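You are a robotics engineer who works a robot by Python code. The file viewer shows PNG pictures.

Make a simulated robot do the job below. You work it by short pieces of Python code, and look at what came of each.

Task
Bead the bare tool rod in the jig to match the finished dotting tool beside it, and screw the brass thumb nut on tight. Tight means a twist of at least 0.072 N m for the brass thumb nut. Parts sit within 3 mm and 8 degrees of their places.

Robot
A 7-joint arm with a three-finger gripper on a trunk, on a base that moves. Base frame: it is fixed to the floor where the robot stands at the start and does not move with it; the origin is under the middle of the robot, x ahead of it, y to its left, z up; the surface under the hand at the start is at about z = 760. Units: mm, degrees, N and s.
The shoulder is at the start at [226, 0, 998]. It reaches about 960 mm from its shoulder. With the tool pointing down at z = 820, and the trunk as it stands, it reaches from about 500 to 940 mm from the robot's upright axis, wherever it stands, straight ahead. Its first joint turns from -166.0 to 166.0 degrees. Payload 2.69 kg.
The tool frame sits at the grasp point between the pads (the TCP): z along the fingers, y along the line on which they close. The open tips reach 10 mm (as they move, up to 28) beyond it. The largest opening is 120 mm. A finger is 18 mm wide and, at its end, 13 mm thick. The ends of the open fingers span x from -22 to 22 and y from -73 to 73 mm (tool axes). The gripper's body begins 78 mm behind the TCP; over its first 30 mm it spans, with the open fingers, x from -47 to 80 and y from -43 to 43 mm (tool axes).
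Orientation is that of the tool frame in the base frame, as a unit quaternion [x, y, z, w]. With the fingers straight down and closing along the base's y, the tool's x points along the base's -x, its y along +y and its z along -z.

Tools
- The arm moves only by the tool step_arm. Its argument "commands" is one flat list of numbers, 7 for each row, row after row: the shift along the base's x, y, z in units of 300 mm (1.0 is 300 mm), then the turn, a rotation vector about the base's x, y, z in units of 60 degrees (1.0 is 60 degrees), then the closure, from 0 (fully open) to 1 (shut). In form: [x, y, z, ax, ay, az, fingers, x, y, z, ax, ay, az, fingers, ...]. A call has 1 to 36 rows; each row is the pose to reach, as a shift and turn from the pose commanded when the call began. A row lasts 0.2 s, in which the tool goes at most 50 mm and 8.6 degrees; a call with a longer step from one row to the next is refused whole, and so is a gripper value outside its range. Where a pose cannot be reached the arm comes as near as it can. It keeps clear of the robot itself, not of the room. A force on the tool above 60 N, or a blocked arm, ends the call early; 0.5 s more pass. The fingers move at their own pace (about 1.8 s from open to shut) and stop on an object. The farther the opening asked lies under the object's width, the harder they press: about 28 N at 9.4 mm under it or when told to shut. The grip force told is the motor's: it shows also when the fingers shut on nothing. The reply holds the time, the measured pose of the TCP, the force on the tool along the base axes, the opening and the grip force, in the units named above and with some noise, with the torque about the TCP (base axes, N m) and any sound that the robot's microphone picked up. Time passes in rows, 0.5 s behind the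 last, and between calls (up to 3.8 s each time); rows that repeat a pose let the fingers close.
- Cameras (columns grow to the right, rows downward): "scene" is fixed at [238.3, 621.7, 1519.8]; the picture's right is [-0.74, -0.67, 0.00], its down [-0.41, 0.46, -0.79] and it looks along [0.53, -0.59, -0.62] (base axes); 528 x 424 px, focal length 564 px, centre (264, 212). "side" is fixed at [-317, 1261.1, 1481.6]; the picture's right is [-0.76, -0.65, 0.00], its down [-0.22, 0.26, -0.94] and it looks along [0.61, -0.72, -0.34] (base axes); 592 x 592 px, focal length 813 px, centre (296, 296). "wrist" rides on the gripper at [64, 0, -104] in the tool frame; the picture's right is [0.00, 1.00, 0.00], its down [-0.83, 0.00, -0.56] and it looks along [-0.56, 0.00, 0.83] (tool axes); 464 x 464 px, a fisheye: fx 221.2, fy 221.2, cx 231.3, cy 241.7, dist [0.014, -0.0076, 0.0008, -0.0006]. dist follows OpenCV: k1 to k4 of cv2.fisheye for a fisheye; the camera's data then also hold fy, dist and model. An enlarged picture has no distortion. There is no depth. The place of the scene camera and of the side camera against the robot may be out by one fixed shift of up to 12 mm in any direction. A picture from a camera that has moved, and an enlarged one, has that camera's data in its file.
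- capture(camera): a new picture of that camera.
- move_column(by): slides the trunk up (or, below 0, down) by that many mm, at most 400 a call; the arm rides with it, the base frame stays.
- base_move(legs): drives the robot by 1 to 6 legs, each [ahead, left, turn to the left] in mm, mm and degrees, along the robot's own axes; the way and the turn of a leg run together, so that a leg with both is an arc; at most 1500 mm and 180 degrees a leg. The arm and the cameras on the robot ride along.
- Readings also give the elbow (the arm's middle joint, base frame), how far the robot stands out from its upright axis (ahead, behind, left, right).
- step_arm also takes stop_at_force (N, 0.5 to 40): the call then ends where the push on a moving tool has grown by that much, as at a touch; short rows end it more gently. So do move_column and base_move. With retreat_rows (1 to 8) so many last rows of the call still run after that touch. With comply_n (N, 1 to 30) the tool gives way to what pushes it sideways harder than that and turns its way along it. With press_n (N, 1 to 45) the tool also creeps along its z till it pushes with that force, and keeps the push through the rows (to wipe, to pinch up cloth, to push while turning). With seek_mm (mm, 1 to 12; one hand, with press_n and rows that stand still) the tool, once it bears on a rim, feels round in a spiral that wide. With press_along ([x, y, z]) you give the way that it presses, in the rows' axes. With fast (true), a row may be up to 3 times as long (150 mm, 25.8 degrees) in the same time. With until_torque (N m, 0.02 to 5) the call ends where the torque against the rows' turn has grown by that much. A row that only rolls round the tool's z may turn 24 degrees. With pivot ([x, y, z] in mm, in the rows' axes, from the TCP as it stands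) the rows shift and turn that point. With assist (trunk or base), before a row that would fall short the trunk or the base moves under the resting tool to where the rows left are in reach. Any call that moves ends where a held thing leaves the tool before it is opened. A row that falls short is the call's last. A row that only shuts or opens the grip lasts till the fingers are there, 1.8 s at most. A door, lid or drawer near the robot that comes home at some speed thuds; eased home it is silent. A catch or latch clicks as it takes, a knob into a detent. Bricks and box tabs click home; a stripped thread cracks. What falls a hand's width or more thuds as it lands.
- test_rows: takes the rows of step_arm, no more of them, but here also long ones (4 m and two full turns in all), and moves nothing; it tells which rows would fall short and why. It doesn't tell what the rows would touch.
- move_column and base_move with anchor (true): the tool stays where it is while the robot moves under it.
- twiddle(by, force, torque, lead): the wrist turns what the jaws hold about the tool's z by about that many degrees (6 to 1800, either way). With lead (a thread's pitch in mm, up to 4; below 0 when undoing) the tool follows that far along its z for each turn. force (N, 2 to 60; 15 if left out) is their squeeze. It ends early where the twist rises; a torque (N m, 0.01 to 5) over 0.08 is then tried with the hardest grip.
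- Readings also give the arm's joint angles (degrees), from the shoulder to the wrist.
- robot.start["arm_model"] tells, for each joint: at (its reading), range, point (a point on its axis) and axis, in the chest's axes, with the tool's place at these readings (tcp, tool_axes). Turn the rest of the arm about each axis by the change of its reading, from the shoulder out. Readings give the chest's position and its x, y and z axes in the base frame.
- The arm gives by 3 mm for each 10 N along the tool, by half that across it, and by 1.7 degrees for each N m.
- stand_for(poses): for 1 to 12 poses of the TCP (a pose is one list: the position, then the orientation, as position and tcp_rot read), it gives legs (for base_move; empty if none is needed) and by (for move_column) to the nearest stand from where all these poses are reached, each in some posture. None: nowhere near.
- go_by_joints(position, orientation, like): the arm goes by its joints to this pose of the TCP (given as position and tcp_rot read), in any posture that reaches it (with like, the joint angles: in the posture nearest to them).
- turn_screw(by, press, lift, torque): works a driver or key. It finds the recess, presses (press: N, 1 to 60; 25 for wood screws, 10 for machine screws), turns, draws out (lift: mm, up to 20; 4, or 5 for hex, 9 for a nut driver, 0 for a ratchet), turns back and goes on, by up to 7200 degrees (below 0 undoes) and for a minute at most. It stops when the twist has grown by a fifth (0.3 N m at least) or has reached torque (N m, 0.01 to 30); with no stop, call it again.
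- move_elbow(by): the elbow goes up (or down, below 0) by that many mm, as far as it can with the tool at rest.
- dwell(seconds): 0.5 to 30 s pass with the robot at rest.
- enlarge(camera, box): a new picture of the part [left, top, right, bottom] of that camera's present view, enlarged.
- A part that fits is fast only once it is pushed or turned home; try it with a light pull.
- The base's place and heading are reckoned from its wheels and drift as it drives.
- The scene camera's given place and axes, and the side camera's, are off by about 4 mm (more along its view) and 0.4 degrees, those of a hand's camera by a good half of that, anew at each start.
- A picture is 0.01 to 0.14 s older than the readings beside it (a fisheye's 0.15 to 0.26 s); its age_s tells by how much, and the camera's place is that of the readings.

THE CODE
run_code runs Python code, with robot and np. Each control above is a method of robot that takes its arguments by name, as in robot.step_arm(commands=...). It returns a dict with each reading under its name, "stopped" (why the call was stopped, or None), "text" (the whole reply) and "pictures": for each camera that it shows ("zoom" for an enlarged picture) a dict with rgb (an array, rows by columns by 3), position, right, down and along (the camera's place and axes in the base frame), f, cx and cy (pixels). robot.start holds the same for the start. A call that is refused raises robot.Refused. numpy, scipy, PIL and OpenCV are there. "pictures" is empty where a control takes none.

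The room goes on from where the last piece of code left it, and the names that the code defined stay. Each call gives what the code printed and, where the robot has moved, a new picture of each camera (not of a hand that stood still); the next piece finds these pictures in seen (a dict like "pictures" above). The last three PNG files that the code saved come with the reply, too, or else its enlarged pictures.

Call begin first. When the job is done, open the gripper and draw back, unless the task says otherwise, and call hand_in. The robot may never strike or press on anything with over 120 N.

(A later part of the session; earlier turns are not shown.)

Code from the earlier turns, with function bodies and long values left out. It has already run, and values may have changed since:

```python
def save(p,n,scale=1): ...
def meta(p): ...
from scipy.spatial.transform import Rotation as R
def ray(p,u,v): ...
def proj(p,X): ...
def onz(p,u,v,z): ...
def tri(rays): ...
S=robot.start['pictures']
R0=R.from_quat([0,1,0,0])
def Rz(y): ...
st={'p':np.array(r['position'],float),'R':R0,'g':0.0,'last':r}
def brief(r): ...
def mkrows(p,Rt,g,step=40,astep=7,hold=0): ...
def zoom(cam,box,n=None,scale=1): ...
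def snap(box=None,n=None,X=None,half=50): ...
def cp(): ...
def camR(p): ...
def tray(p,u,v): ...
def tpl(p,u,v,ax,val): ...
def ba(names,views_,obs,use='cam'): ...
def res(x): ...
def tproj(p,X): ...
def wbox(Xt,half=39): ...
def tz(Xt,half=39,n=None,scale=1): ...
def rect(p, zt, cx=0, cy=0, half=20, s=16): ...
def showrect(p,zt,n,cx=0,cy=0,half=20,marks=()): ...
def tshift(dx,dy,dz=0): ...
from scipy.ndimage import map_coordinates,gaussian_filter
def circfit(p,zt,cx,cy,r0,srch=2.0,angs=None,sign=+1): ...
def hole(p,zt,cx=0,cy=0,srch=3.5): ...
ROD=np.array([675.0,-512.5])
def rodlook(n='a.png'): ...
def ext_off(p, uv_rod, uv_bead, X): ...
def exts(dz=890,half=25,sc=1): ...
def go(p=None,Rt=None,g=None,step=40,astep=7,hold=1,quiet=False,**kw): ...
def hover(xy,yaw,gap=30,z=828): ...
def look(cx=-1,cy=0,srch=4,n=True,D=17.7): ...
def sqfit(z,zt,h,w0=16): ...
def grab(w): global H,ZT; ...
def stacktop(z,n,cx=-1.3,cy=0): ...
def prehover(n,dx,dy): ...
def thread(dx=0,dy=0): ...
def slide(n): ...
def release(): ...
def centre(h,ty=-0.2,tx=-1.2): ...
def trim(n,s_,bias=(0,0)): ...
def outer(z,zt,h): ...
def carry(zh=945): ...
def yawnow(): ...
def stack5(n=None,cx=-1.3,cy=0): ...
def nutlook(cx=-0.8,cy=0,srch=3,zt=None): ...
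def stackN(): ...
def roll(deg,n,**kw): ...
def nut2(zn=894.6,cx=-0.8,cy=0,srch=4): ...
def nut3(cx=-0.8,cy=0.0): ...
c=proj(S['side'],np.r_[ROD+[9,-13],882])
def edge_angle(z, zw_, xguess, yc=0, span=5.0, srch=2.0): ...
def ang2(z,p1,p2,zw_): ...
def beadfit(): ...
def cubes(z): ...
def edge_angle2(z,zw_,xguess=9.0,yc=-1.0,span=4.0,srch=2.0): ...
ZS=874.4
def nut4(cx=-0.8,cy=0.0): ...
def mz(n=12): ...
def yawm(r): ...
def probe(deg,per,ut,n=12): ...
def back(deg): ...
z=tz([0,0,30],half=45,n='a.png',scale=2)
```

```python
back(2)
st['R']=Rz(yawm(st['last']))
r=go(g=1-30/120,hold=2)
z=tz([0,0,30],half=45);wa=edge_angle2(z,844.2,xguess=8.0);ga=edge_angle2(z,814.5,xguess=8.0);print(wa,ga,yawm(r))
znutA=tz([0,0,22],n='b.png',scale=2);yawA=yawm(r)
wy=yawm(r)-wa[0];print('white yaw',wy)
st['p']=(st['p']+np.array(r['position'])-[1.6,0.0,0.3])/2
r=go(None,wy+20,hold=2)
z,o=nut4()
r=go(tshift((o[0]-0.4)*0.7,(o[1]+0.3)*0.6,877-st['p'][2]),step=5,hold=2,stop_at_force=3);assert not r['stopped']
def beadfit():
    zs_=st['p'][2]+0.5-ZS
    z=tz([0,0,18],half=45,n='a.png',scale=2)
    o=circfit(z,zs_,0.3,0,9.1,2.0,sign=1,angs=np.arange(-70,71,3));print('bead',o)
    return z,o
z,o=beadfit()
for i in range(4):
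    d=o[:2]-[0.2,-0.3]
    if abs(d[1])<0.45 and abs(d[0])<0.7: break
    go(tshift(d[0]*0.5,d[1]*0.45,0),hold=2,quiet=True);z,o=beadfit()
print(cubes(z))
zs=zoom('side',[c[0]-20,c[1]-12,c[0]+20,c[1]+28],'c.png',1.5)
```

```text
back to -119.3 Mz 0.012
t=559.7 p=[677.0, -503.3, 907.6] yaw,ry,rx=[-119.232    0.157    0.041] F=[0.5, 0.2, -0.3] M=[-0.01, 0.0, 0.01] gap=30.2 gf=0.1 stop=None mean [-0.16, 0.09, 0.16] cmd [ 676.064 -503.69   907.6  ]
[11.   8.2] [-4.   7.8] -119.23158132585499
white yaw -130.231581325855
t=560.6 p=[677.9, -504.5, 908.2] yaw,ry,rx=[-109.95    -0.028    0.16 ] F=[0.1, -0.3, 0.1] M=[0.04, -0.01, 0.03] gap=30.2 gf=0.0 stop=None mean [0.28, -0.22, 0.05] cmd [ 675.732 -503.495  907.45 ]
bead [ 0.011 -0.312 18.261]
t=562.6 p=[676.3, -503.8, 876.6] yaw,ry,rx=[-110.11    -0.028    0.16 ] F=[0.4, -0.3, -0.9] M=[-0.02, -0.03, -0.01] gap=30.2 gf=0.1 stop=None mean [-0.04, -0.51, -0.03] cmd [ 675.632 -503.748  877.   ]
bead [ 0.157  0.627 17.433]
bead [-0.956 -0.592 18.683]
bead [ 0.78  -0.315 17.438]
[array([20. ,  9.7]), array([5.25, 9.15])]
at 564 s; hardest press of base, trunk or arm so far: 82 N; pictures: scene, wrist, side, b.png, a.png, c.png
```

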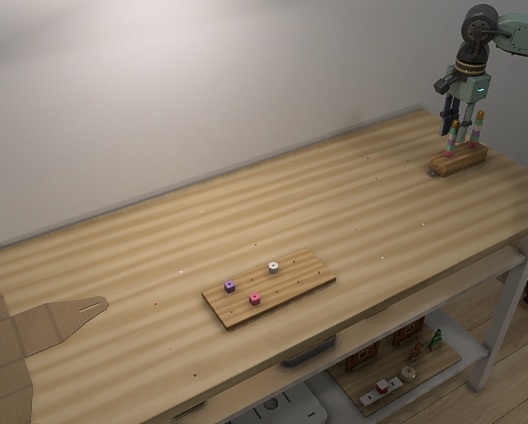

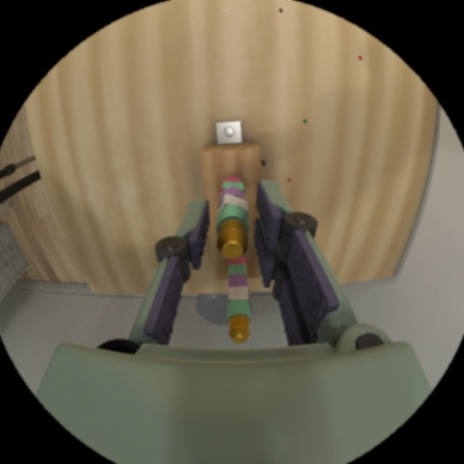

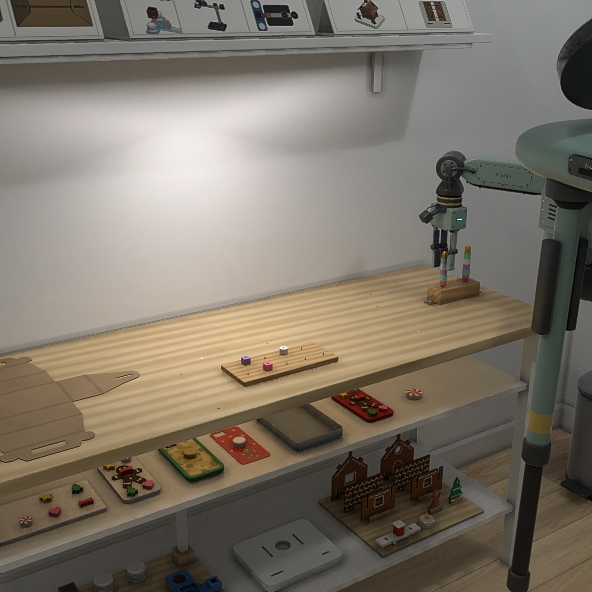

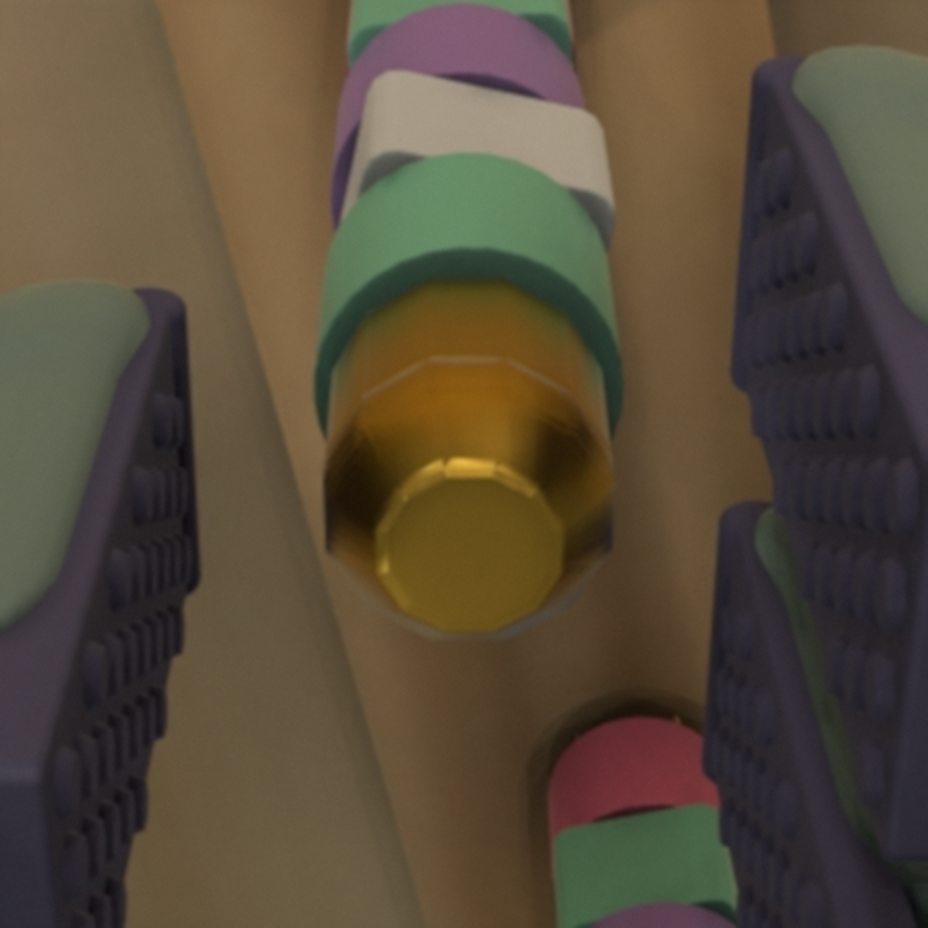

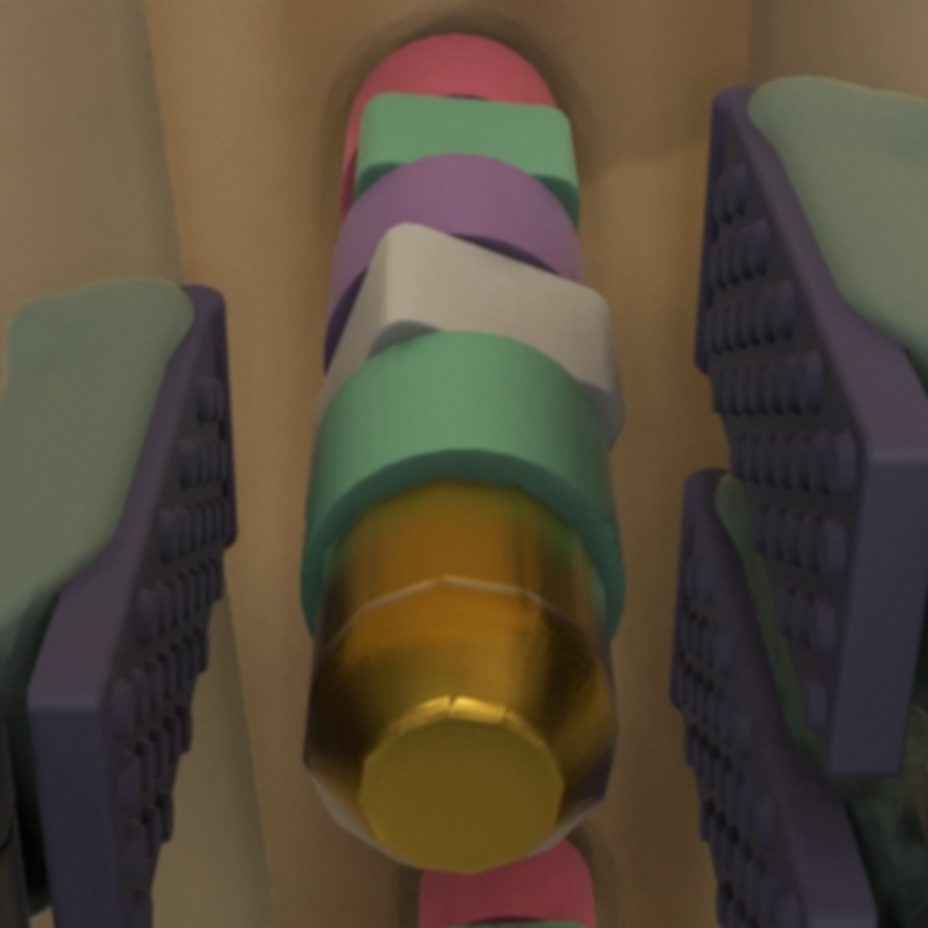

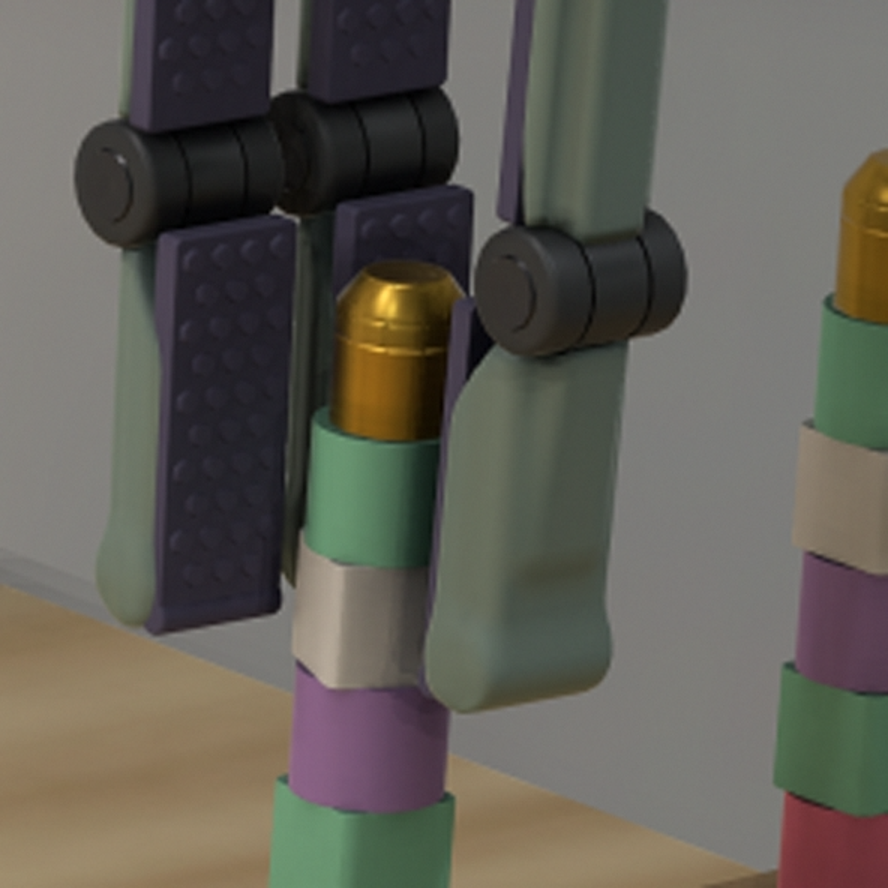

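```python
def nutang(z):
    # facet phase of the 12-sided nut (about tool z), from its bright seam
    zt=st['p'][2]+0.5-(ZS+10.8);s=16;half=12
    im,X,Y=rect(z,zt,0.5,0,half,s);L=im.astype(np.float32)[...,2];L=gaussian_filter(L,1.2)-gaussian_filter(L,5)
    a=np.radians(np.arange(-55,55.1,1.0))
    def sc(q):
        rr=q[3]/np.cos((a-np.radians(q[2])+np.pi/12)%(np.pi/6)-np.pi/12)
        return map_coordinates(L,[(half-(q[0]-0.5)-rr*np.cos(a))*s-.5,(half+q[1]+rr*np.sin(a))*s-.5],order=1).mean()
    best=max((sc([x,y,ph,7.75]),x,y,ph) for x in np.arange(-2,3,0.1) for y in np.arange(-1.5,1.6,0.15) for ph in np.arange(-15,15,1.5))
    from scipy.optimize import minimize
    q0=np.array([*best[1:],7.75]);o=minimize(lambda q:-sc(q),q0,method='Nelder-Mead',options=dict(initial_simplex=np.vstack([q0,q0+np.diag([.1,.1,1,.1])])))
    return o.x
def report(r,n=None):
    z=tz([0,0,18],half=45,n=n,scale=2);y=yawm(r);w,g=cubes(z);na=nutang(z)
    print('yaw %.1f  white %.1f green %.1f (cw from model)  nut facet yaw %.1f'%(y,w[0]-y-105.8,g[0]-y-105.8,y-na[2]),na,'Mz',r['moment'][2],'F',r.get('mean force'))
    return w[0]-y-105.8,g[0]-y-105.8
report(st['last'])
go(g=1-23/120,hold=1,quiet=True)
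r=go(g=1-16/120,hold=3);report(r)
assert np.linalg.norm(r['mean force'])<5 and r['finger_gap']>18.8
P0=st['p']+st['R'].apply([1.6,0,0])
def turn_to(y,astep=1.5):
    return go(P0-Rz(y).apply([1.6,0,0]),y,astep=astep,hold=1,quiet=True)
for y in [-104,-98,-92,-86]:
    r=turn_to(y);report(r,'a.png')
```

```text
yaw -110.1  white 24.3 green 9.6 (cw from model)  nut facet yaw -118.5 [-0.358 -0.454  8.401  7.767] Mz 0.0 F [-0.42, -0.11, -0.25]
t=566.0 p=[677.7, -503.9, 876.1] yaw,ry,rx=[-110.11    -0.028    0.16 ] F=[-0.1, -0.5, 0.0] M=[-0.03, 0.02, 0.02] gap=20.9 gf=12.3 stop=None mean [-0.04, -0.03, -0.1] cmd [ 675.693 -504.409  877.   ]
yaw -110.1  white 24.1 green 9.1 (cw from model)  nut facet yaw -118.4 [-0.585 -0.511  8.301  7.786] Mz 0.02 F [-0.04, -0.03, -0.1]
yaw -104.1  white 18.0 green 3.3 (cw from model)  nut facet yaw -112.4 [-0.579 -0.516  8.31   7.779] Mz -0.02 F None
yaw -98.2  white 11.9 green -1.6 (cw from model)  nut facet yaw -106.8 [-0.329 -0.596  8.655  7.791] Mz -0.06 F None
yaw -92.1  white 5.8 green -5.7 (cw from model)  nut facet yaw -101.5 [-0.349 -0.587  9.375  7.767] Mz -0.07 F None
yaw -86.1  white -0.2 green -9.7 (cw from model)  nut facet yaw -96.3 [-0.443 -0.521 10.157  7.764] Mz -0.06 F None
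at 572 s; hardest press of base, trunk or arm so far: 82 N; pictures: scene, wrist, side, a.png
```

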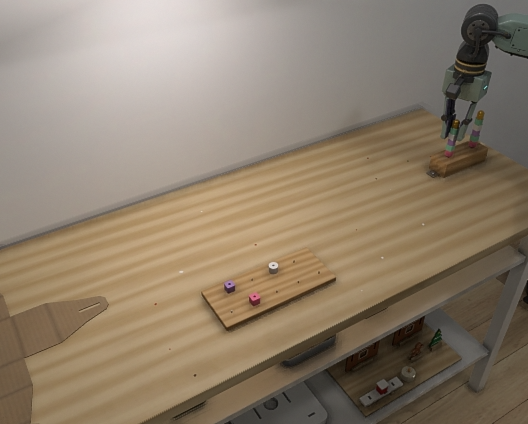

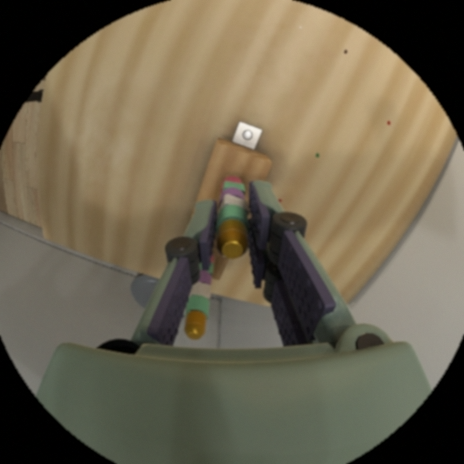

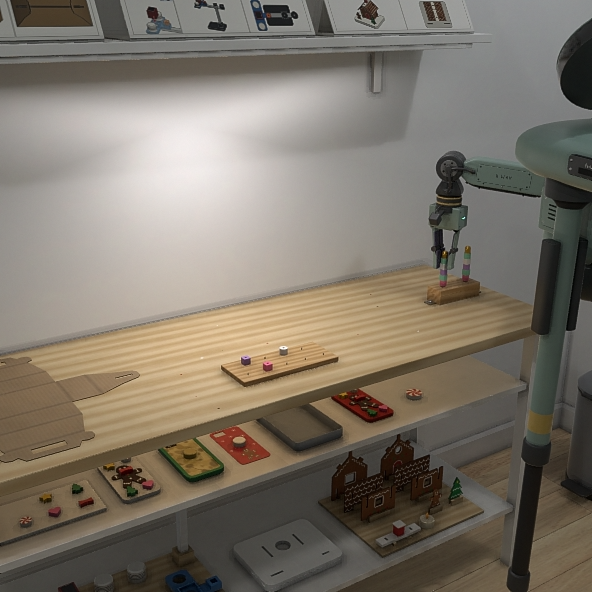

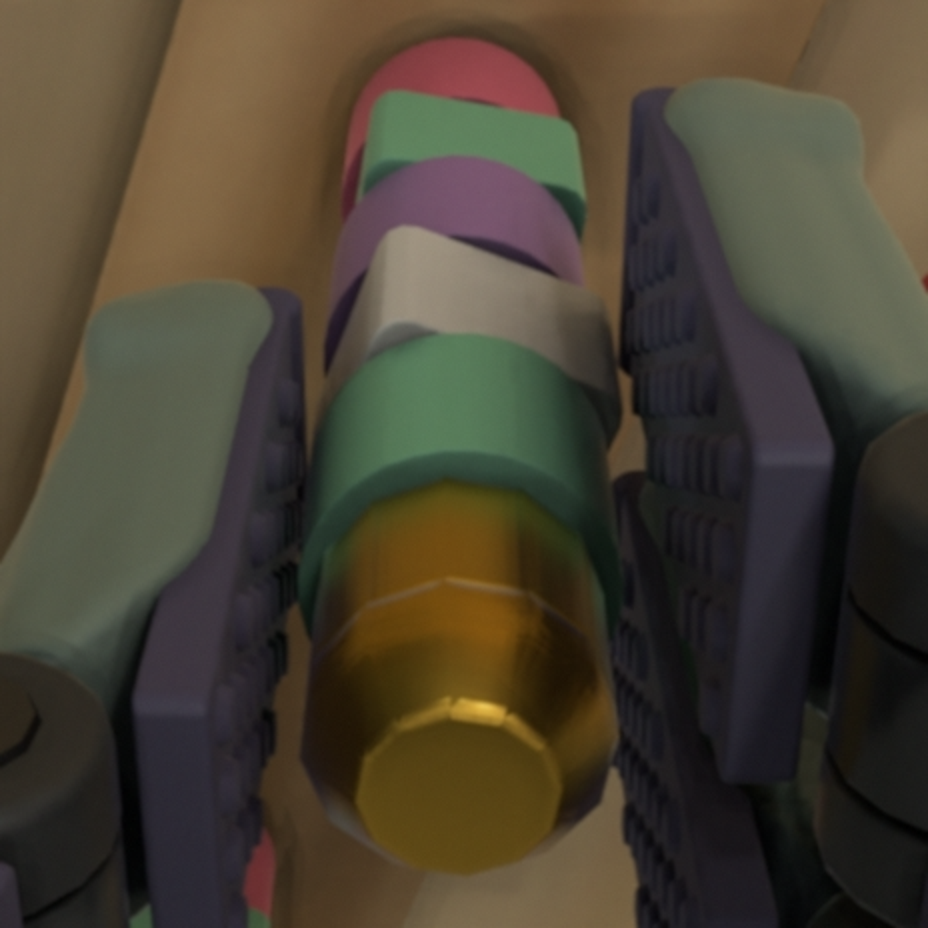

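```python
ms=[robot.dwell(seconds=0.5)['moment'][2] for i in range(24)];print(ms,np.mean(ms[:8]),np.mean(ms[8:]))
report(st['last'])
cc=proj(S['side'],np.r_[ROD+[9,-13],795]);zs=zoom('side',[cc[0]-12,cc[1]-14,cc[0]+36,cc[1]+12],'b.png',1.5)
cc=proj(S['scene'],np.r_[ROD+[9,-13],795]);zc=zoom('scene',[436,136,486,170],'c.png',1.5)
```

```text
[0.0, 0.0, 0.01, 0.02, -0.01, -0.01, 0.03, -0.01, -0.04, -0.01, 0.01, 0.02, -0.04, 0.02, -0.02, 0.01, -0.01, -0.01, 0.0, 0.05, 0.0, -0.01, -0.05, 0.03] 0.0037499999999999994 -0.0031250000000000006
yaw -86.1  white -0.2 green -9.2 (cw from model)  nut facet yaw -96.8 [-0.52  -0.523 10.703  7.795] Mz -0.06 F None
at 584 s; hardest press of base, trunk or arm so far: 82 N; pictures: scene, wrist, side, b.png, c.png
```

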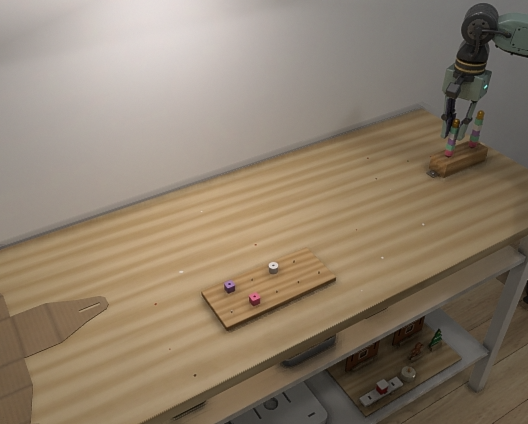

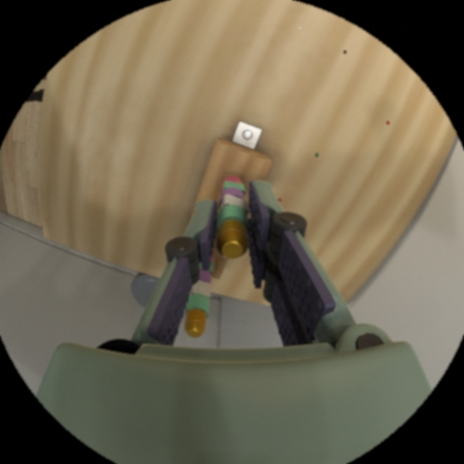

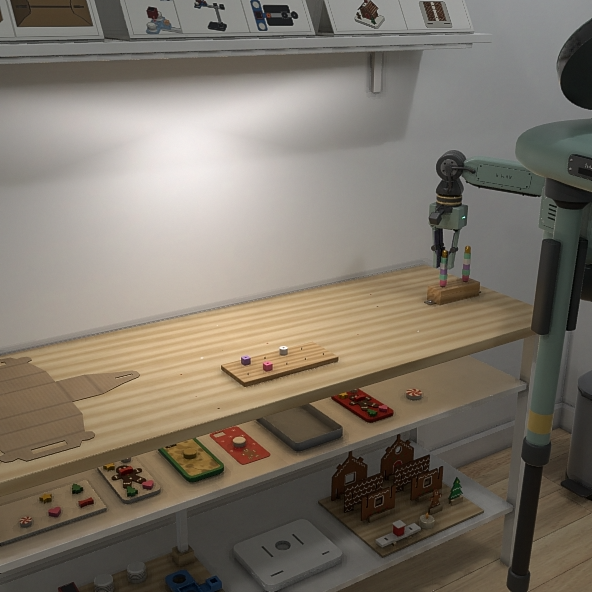

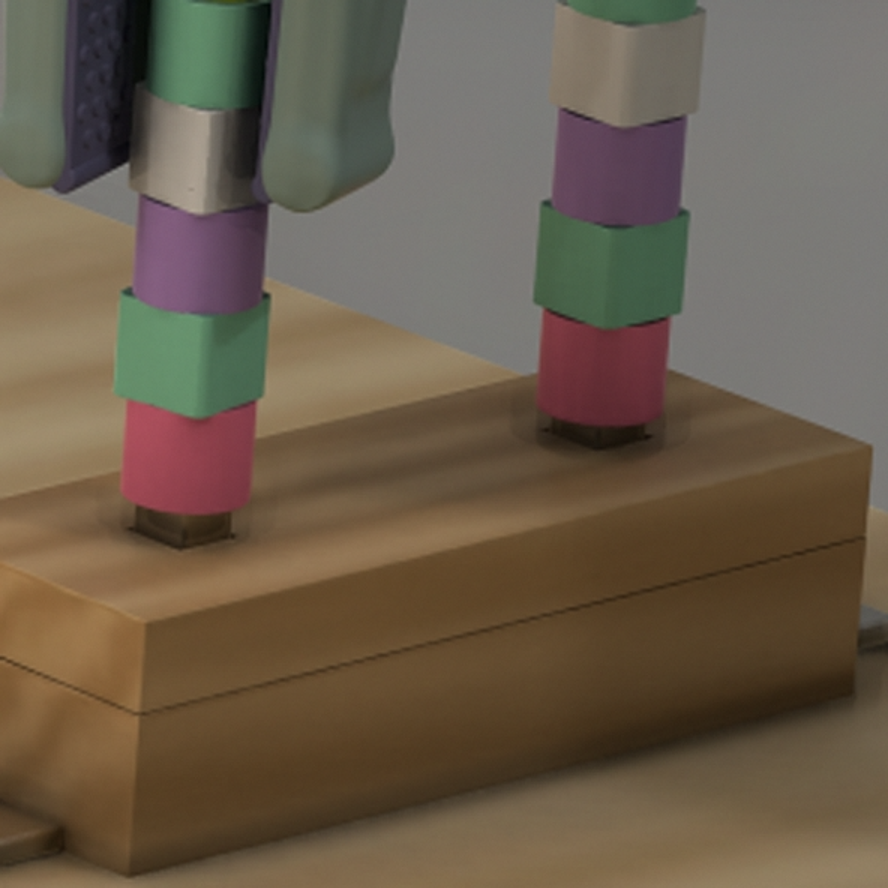

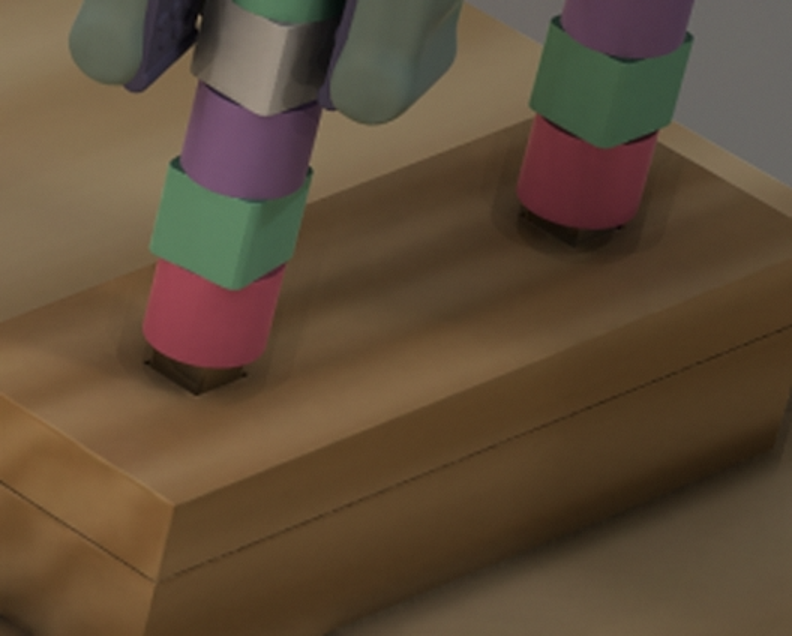

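```python
print(st['last']['text']);print(st['p'],P0)
q=robot.dwell(seconds=2.0);print(q['text'])
zs=zoom('side',[425,235,485,295],'a.png',1.5)
zs=zoom('side',[433,276,453,296],'b.png',1.5)
```

```text
clock: 571.5
position: [678.0, -504.6, 876.9]
tcp_rot: [0.683, 0.731, 0.0, -0.001]
force: [-0.4, 0.5, -2.1]
moment: [0.02, 0.0, -0.06]
finger_gap: 20.9
gripper_force: 11.1
joint angles: [53.4, 101.3, -82.2, 101.1, -77.2, 95.4, -73.0]
elbow: [331.4, -599.3, 1072.5]
joints allow a turn about the tool's z of: [250.0, -100.0]
trunk travel left (down, up): [-573.0, 40.0]
robot x, y, heading: [49.7, -149.3, -28.4]
stands out: [776.0, 306.0, 306.0, 331.0]
chest position: [158.7, -209.0, 995.6]
chest axes: [[0.881, -0.4731, -0.0003], [0.4731, 0.881, 0.0], [0.0003, -0.0001, 1.0]]
hardest press of base, trunk or arm so far: 82 N
stops so far: 1
[ 676.358 -504.504  877.   ] [ 676.246 -502.908  877.   ]
clock: 585.8
position: [678.5, -504.8, 877.8]
tcp_rot: [0.683, 0.731, 0.001, -0.001]
force: [0.7, 0.6, 0.5]
mean force: [-0.07, 0.0, 0.05]
moment: [0.02, 0.0, 0.0]
finger_gap: 20.9
gripper_force: 11.6
joint angles: [53.4, 101.4, -82.0, 101.1, -77.1, 95.5, -73.1]
elbow: [329.1, -598.8, 1071.1]
trunk travel left (down, up): [-573.0, 40.0]
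robot x, y, heading: [49.7, -149.3, -28.4]
stands out: [775.0, 306.0, 306.0, 331.0]
chest position: [158.6, -208.9, 995.7]
chest axes: [[0.881, -0.4731, -0.0001], [0.4731, 0.881, 0.0], [0.0, 0.0, 1.0]]
hardest press of base, trunk or arm so far: 82 N
stops so far: 1
at 586 s; hardest press of base, trunk or arm so far: 82 N; pictures: scene, wrist, side, a.png, b.png
```

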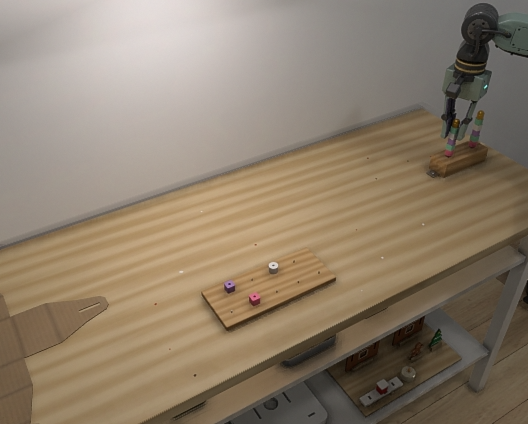

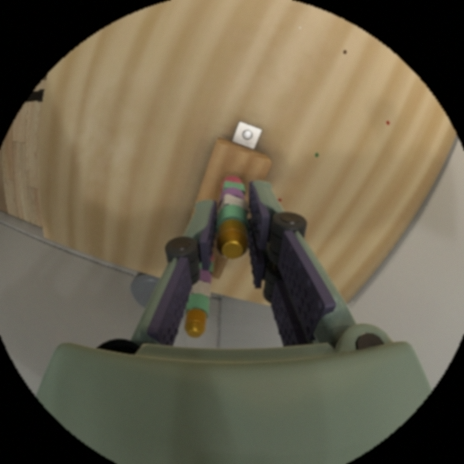

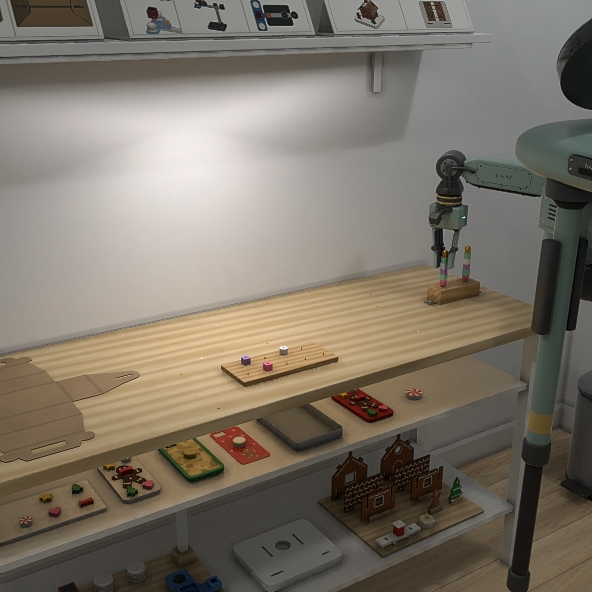

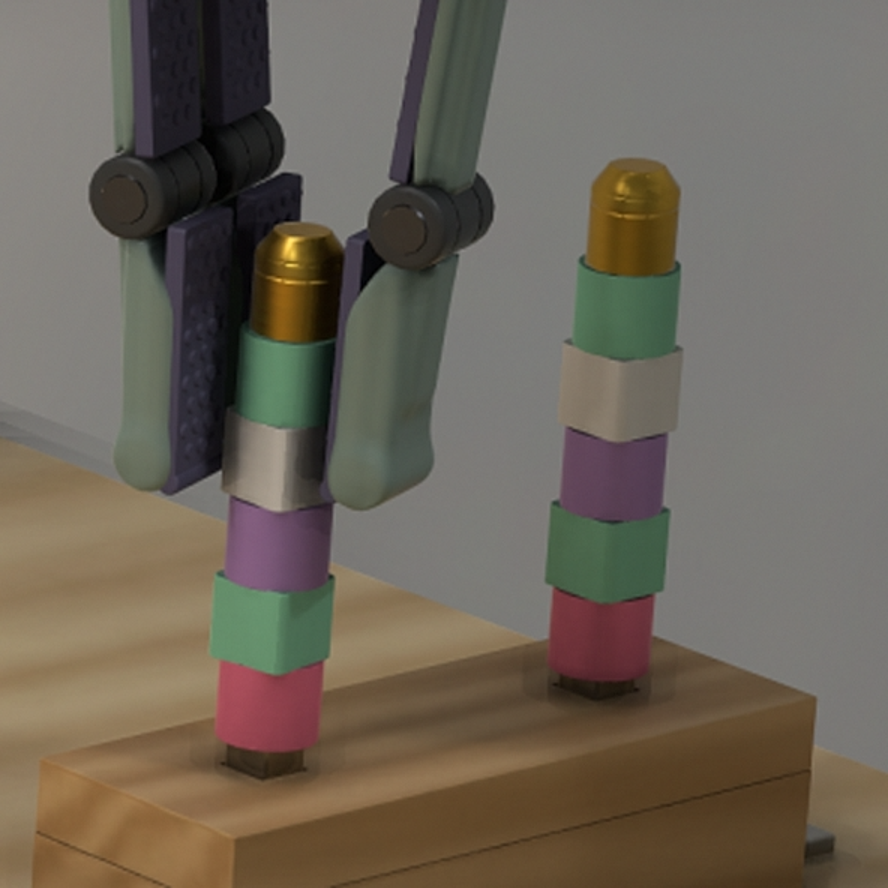

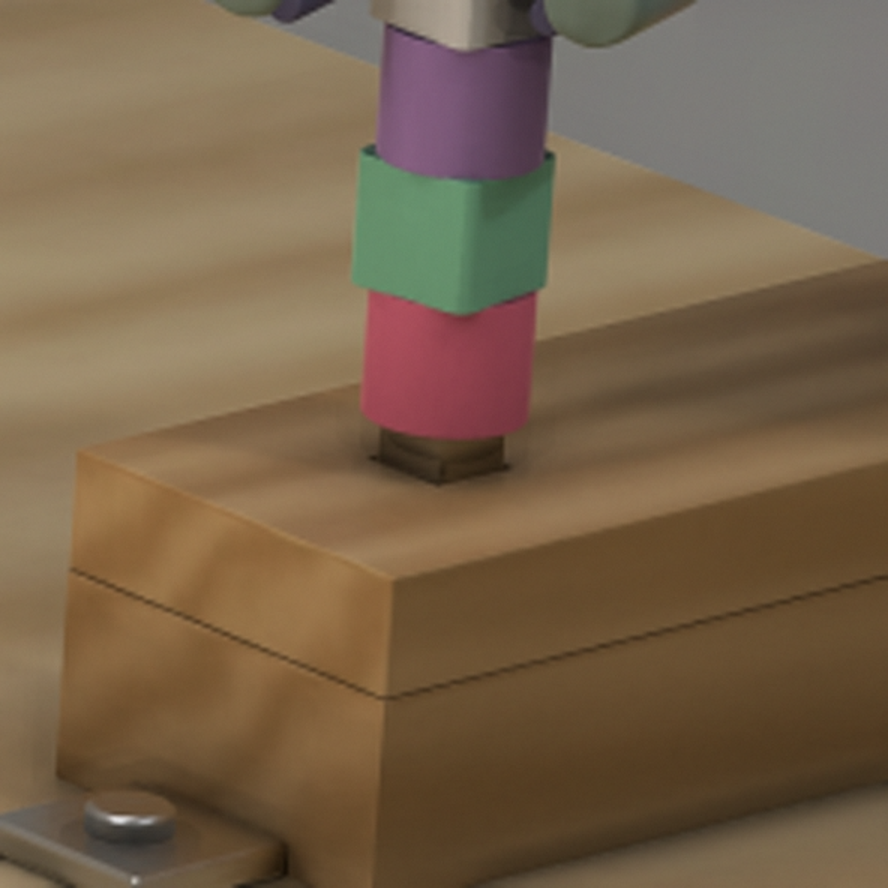

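```python
r=go(tshift(0,0,-4),step=0.3,hold=2,stop_at_force=1.5)
r=go(g=1-30/120,hold=2);report(r)
st['p'][2]=r['position'][2]-0.3
r=go([675.8,-503.8,907.6],-97,step=6,hold=2,stop_at_force=4);assert not r['stopped']
z,o=nut4()
for i in range(5):
    d=o[:2]-[-0.6,-0.1]
    if np.abs(d).max()<0.45: break
    go(tshift(d[0]*0.5,d[1]*0.45,0),hold=2,quiet=True);z,o=nut4()
def report(r,n=None):
    z=tz([0,0,26],half=45,n=n,scale=2);y=yawm(r);w=edge_angle3(z,844.2);g=edge_angle3(z,814.5);na=nutang(z)
    W=(w[0]-y-105.8+45)%90-45;G=(g[0]-y-105.8+45)%90-45
    print('yaw %.1f  white %.1f green %.1f (cw from model)  nut facet yaw %.1f'%(y,W,G,y-na[2]),na,w,g,'z',r['position'][2])
    return W,G
def edge_angle3(z,zw_,xguess=8.3,yc=0.0,span=3.5,srch=1.8):
    zt=st['p'][2]+0.5-zw_;s=16;half=9
    im,X,Y=rect(z,zt,xguess,yc,half,s);L=gaussian_filter(np.log(im.astype(np.float32)+10),(1.5,1.5,0))
    G=np.sqrt(sum(np.gradient(L[...,k],axis=0)**2 for k in range(3)))
    t=np.linspace(-span,span,41);best=[]
    for a in np.arange(-28,28.01,0.5):
        for x0 in np.arange(-srch,srch,0.06):
            x=x0-np.tan(np.radians(a))*t
            best.append((np.sqrt(map_coordinates(G,[(half-x)*s-.5,(half+t)*s-.5],order=1)).mean(),a,x0+xguess))
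    return np.array(max(best)[1:])
report(st['last'],'a.png')
zs=zoom('side',[425,235,485,295],'b.png',1.5)
```

```text
t=587.8 p=[678.4, -504.5, 875.6] yaw,ry,rx=[-86.112   0.005   0.162] F=[1.1, 0.5, 0.7] M=[0.0, -0.01, -0.02] gap=20.9 gf=11.2 stop=stopped in row 8: the force on the tool changed by as much as was asked; the commanded pose now lies on the row's line, as far along as the tool got mean None cmd [ 676.358 -504.504  874.3  ]
t=589.2 p=[678.4, -504.5, 875.6] yaw,ry,rx=[-86.112   0.005   0.162] F=[0.1, -0.4, 0.6] M=[0.0, 0.0, 0.01] gap=30.0 gf=0.1 stop=None mean [-0.18, -0.36, 0.12] cmd [ 676.358 -504.504  874.3  ]
yaw -86.1  white -0.7 green -9.4 (cw from model)  nut facet yaw -97.3 [ 0.746  0.161 11.201  7.558] Mz 0.01 F [-0.18, -0.36, 0.12]
t=591.1 p=[677.5, -504.6, 908.4] yaw,ry,rx=[-97.218  -0.01    0.162] F=[0.4, 0.3, -0.8] M=[0.01, 0.02, 0.02] gap=30.0 gf=0.0 stop=None mean [0.07, 0.0, 0.25] cmd [ 675.8 -503.8  907.6]
bead [ 0.497  0.031 18.033]
bead [ 0.492  0.024 18.052]
bead [-1.226  0.112 18.139]
bead [-0.692 -0.542 18.207]
yaw -97.2  white 0.4 green -9.6 (cw from model)  nut facet yaw -97.3 [-1.059 -0.562  0.085  7.53 ] [9.   7.58] [-1.   7.7] z 907.1
at 593 s; hardest press of base, trunk or arm so far: 82 N; pictures: scene, wrist, side, a.png, b.png
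```

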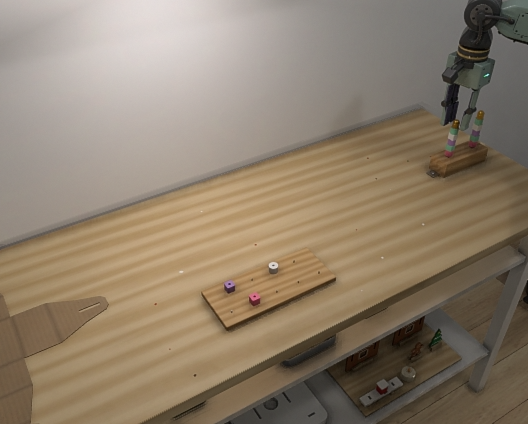

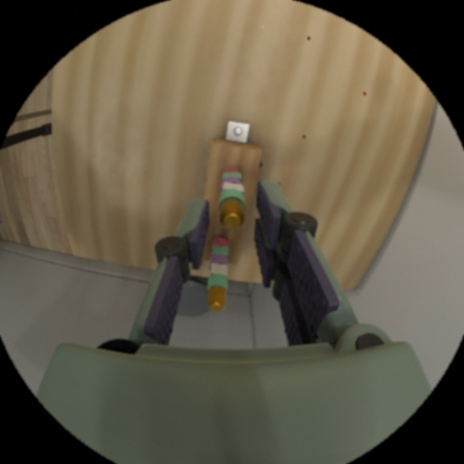

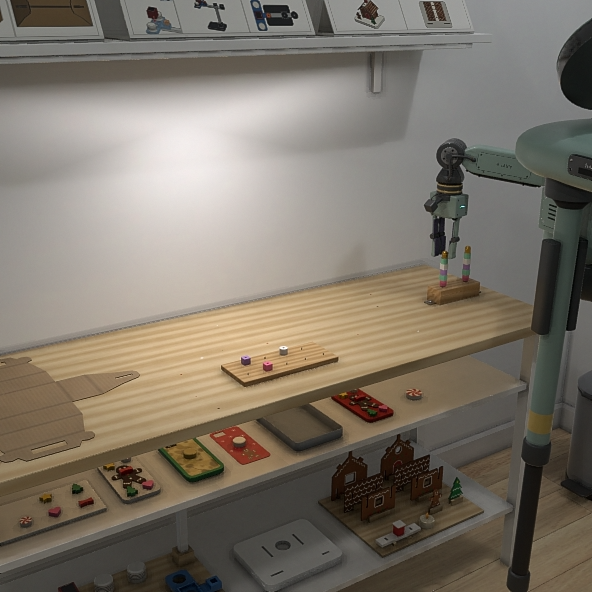

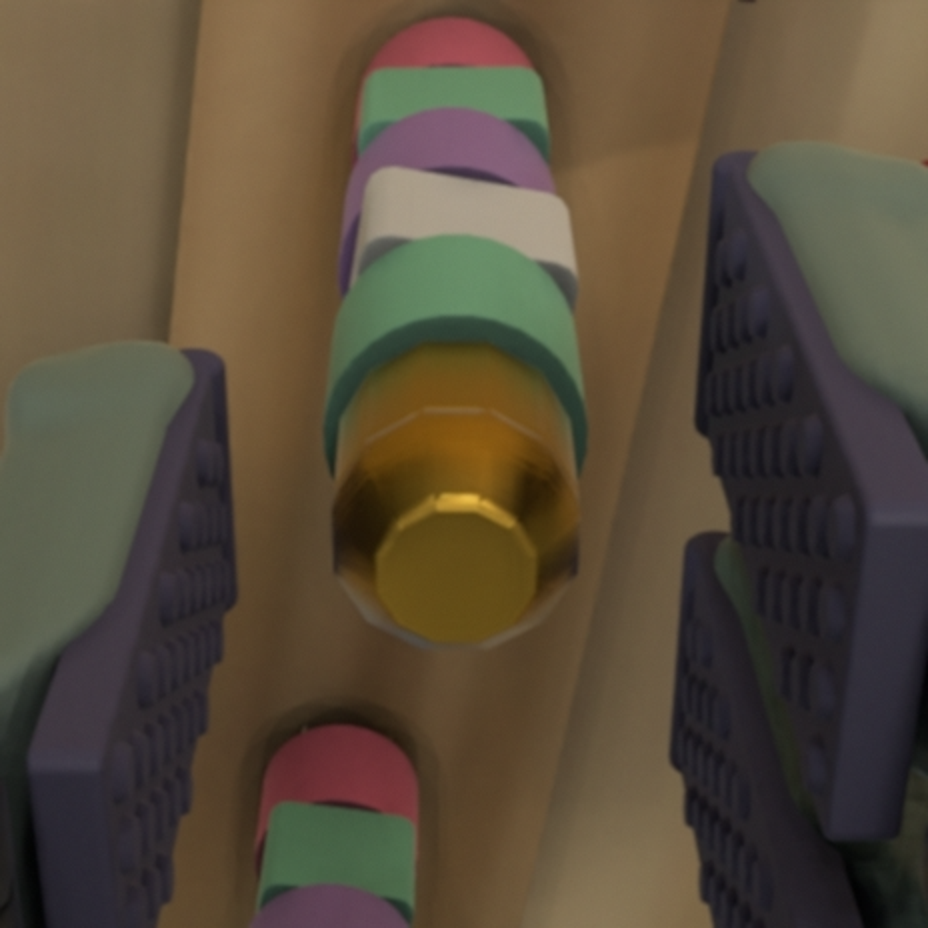

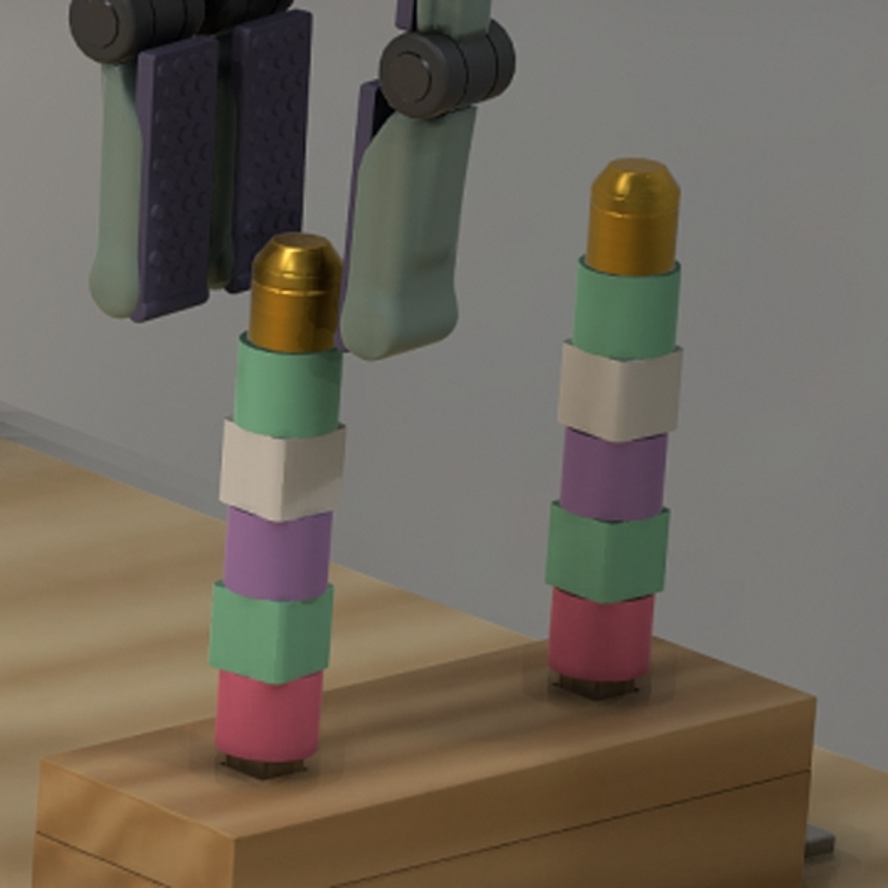

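```python
def stat(n=24,skip=5):
    ms=[robot.dwell(seconds=0.5)['moment'][2] for i in range(n+skip)]
    return round(float(np.mean(ms[skip:])),4),round(float(np.std(ms[skip:])/np.sqrt(n)),4),ms[:skip]
ycmd=-97.0
def rollto(y,per=22,dz=0.0,hold=1,**kw):
    global ycmd
    d=y-ycmd;k=int(np.ceil(abs(d)/per))
    rows=[[0,0,dz*(i+1)/k/300,0,0,d*(i+1)/k/60,st['g']] for i in range(k)];rows+=[rows[-1]]*hold
    r=robot.step_arm(commands=[float(x) for row in rows for x in row],**kw);st['last']=r
    if r['stopped']: ycmd=yawm(r)-360*round((yawm(r)-ycmd-d/2)/360);print(r['stopped'])
    else: ycmd=y
    st['R']=Rz(ycmd);st['p'][2]+=dz
    for l in r['text'].split('\n'):
        if any(w in l for w in ['sound','thud','click','short','crack','heard','leant']): print('!!',l)
    return r
def close_():
    go(g=1-19/120,hold=1,quiet=True);return go(g=1-6/120,hold=3,quiet=True)
def open_(): return go(g=1-28/120,hold=2,quiet=True)
print('free',stat(30,0))
r=rollto(-187);z,o=nut4();close_()
r=rollto(-177,per=5);print('ccw at -26',r['moment'][2],stat(),r['force'])
r=rollto(-97,dz=0.15);print('ccw at -106',r['moment'][2],stat(),r['force'])
r=rollto(-109,per=6);print('cw at -101',r['moment'][2],stat(),r['force'])
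r=rollto(-97,per=6)
open_();report(st['last'],'a.png')
```

```text
free (-0.004, 0.0038, [])
bead [-1.743 -0.875 18.109]
ccw at -26 -0.11 (-0.0054, 0.0037, [-0.06, -0.06, -0.05, -0.04, 0.0]) [-0.2, 0.8, -0.7]
ccw at -106 -0.07 (-0.0117, 0.0038, [-0.01, -0.03, -0.02, -0.01, -0.04]) [0.4, 0.3, 0.2]
cw at -101 0.05 (0.0167, 0.0029, [0.01, 0.05, 0.05, 0.04, 0.02]) [-0.6, -0.3, 0.0]
yaw -97.0  white -4.3 green -11.8 (cw from model)  nut facet yaw -99.1 [-0.677 -0.177  2.118  7.366] [4.5  7.88] [-3.  8.] z 909.6
at 661 s; hardest press of base, trunk or arm so far: 82 N; pictures: scene, wrist, side, a.png
```

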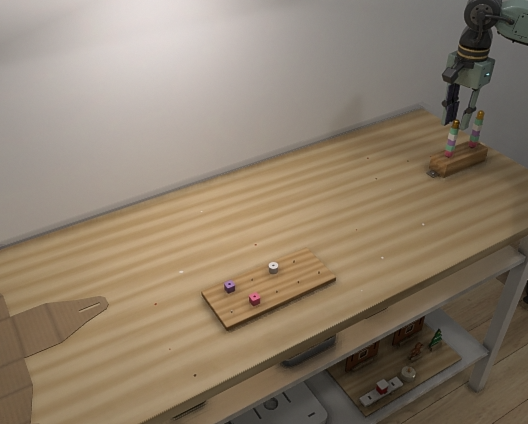

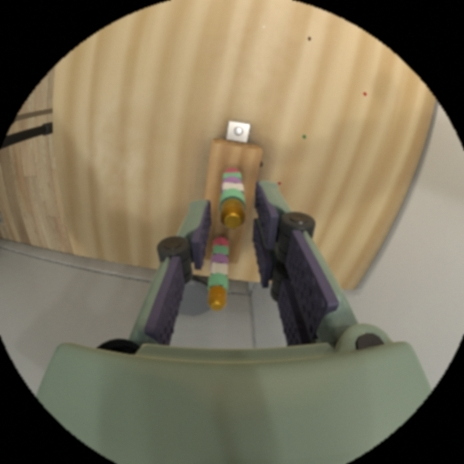

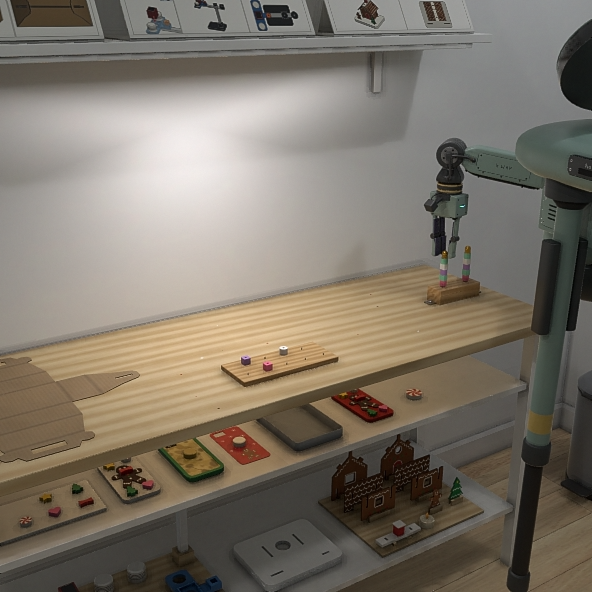

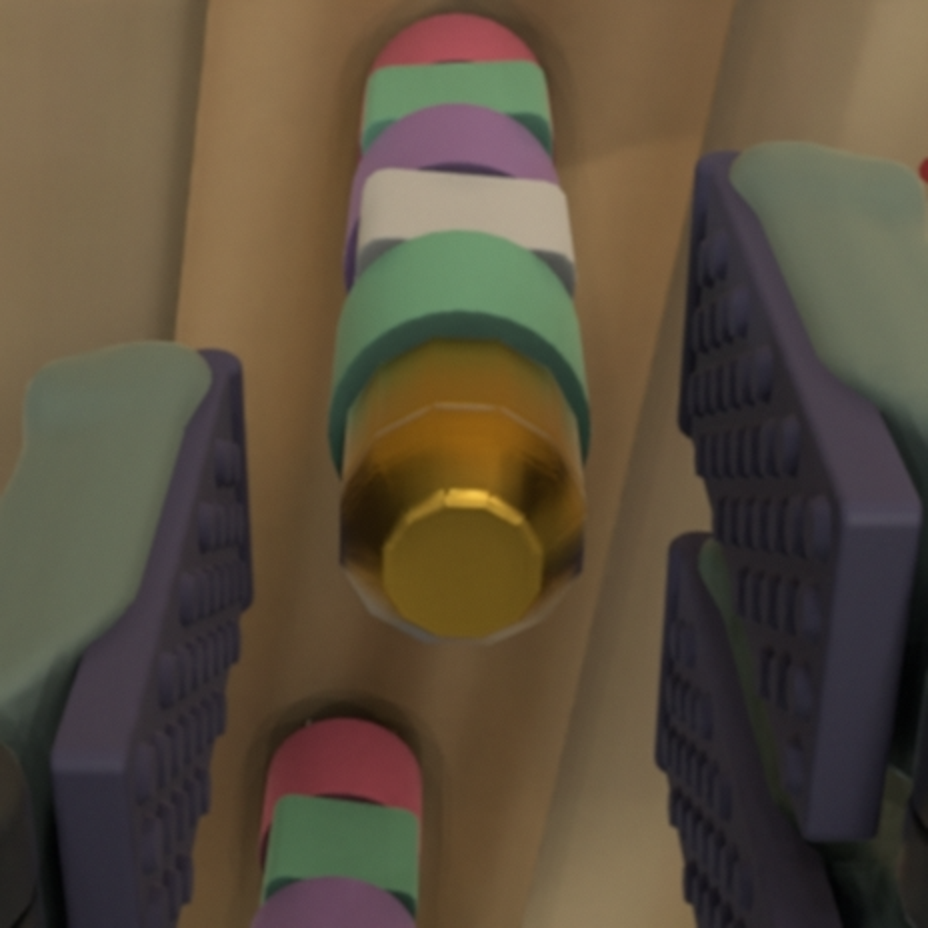

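```python
def recentre(tx=-0.6,ty=-0.1,n=4):
    z,o=nut4(tx,ty)
    for i in range(n):
        d=o[:2]-[tx,ty]
        if np.abs(d).max()<0.5: break
        go(tshift(d[0]*0.5,d[1]*0.45,0),hold=2,quiet=True);z,o=nut4(tx,ty)
PHI=-106
for k in range(3):
    rollto(-219);close_()
    r=rollto(-69,dz=0.25);PHI-=150;print(PHI,r['position'],r['force'],r['moment'],r['joint angles'])
    if k==2:
        r=rollto(-84,per=6);PHI+=8
    open_()
rollto(-100);ZS=875.2
recentre();report(st['last'],'a.png')
zs=zoom('side',[425,235,485,295],'b.png',1.5)
```

```text
-256 [677.9, -503.3, 909.5] [0.3, -0.1, -0.3] [-0.02, 0.03, -0.01] [53.0, 103.0, -79.1, 99.6, -75.2, 98.3, -90.5]
-406 [677.8, -503.0, 910.0] [-0.3, 0.1, 0.9] [-0.01, -0.03, 0.02] [52.9, 103.0, -78.8, 99.4, -75.1, 98.6, -90.3]
-556 [678.3, -503.6, 907.9] [-0.5, -0.2, -0.1] [-0.02, -0.01, 0.01] [52.6, 100.6, -77.1, 99.6, -77.1, 100.5, -89.9]
bead [-0.376 -0.252 18.177]
yaw -100.0  white 3.2 green -1.3 (cw from model)  nut facet yaw -88.8 [ -1.05   -0.01  -11.212   7.655] [9.   7.82] [4.5 8. ] z 908.9
at 683 s; hardest press of base, trunk or arm so far: 82 N; pictures: scene, wrist, side, a.png, b.png
```

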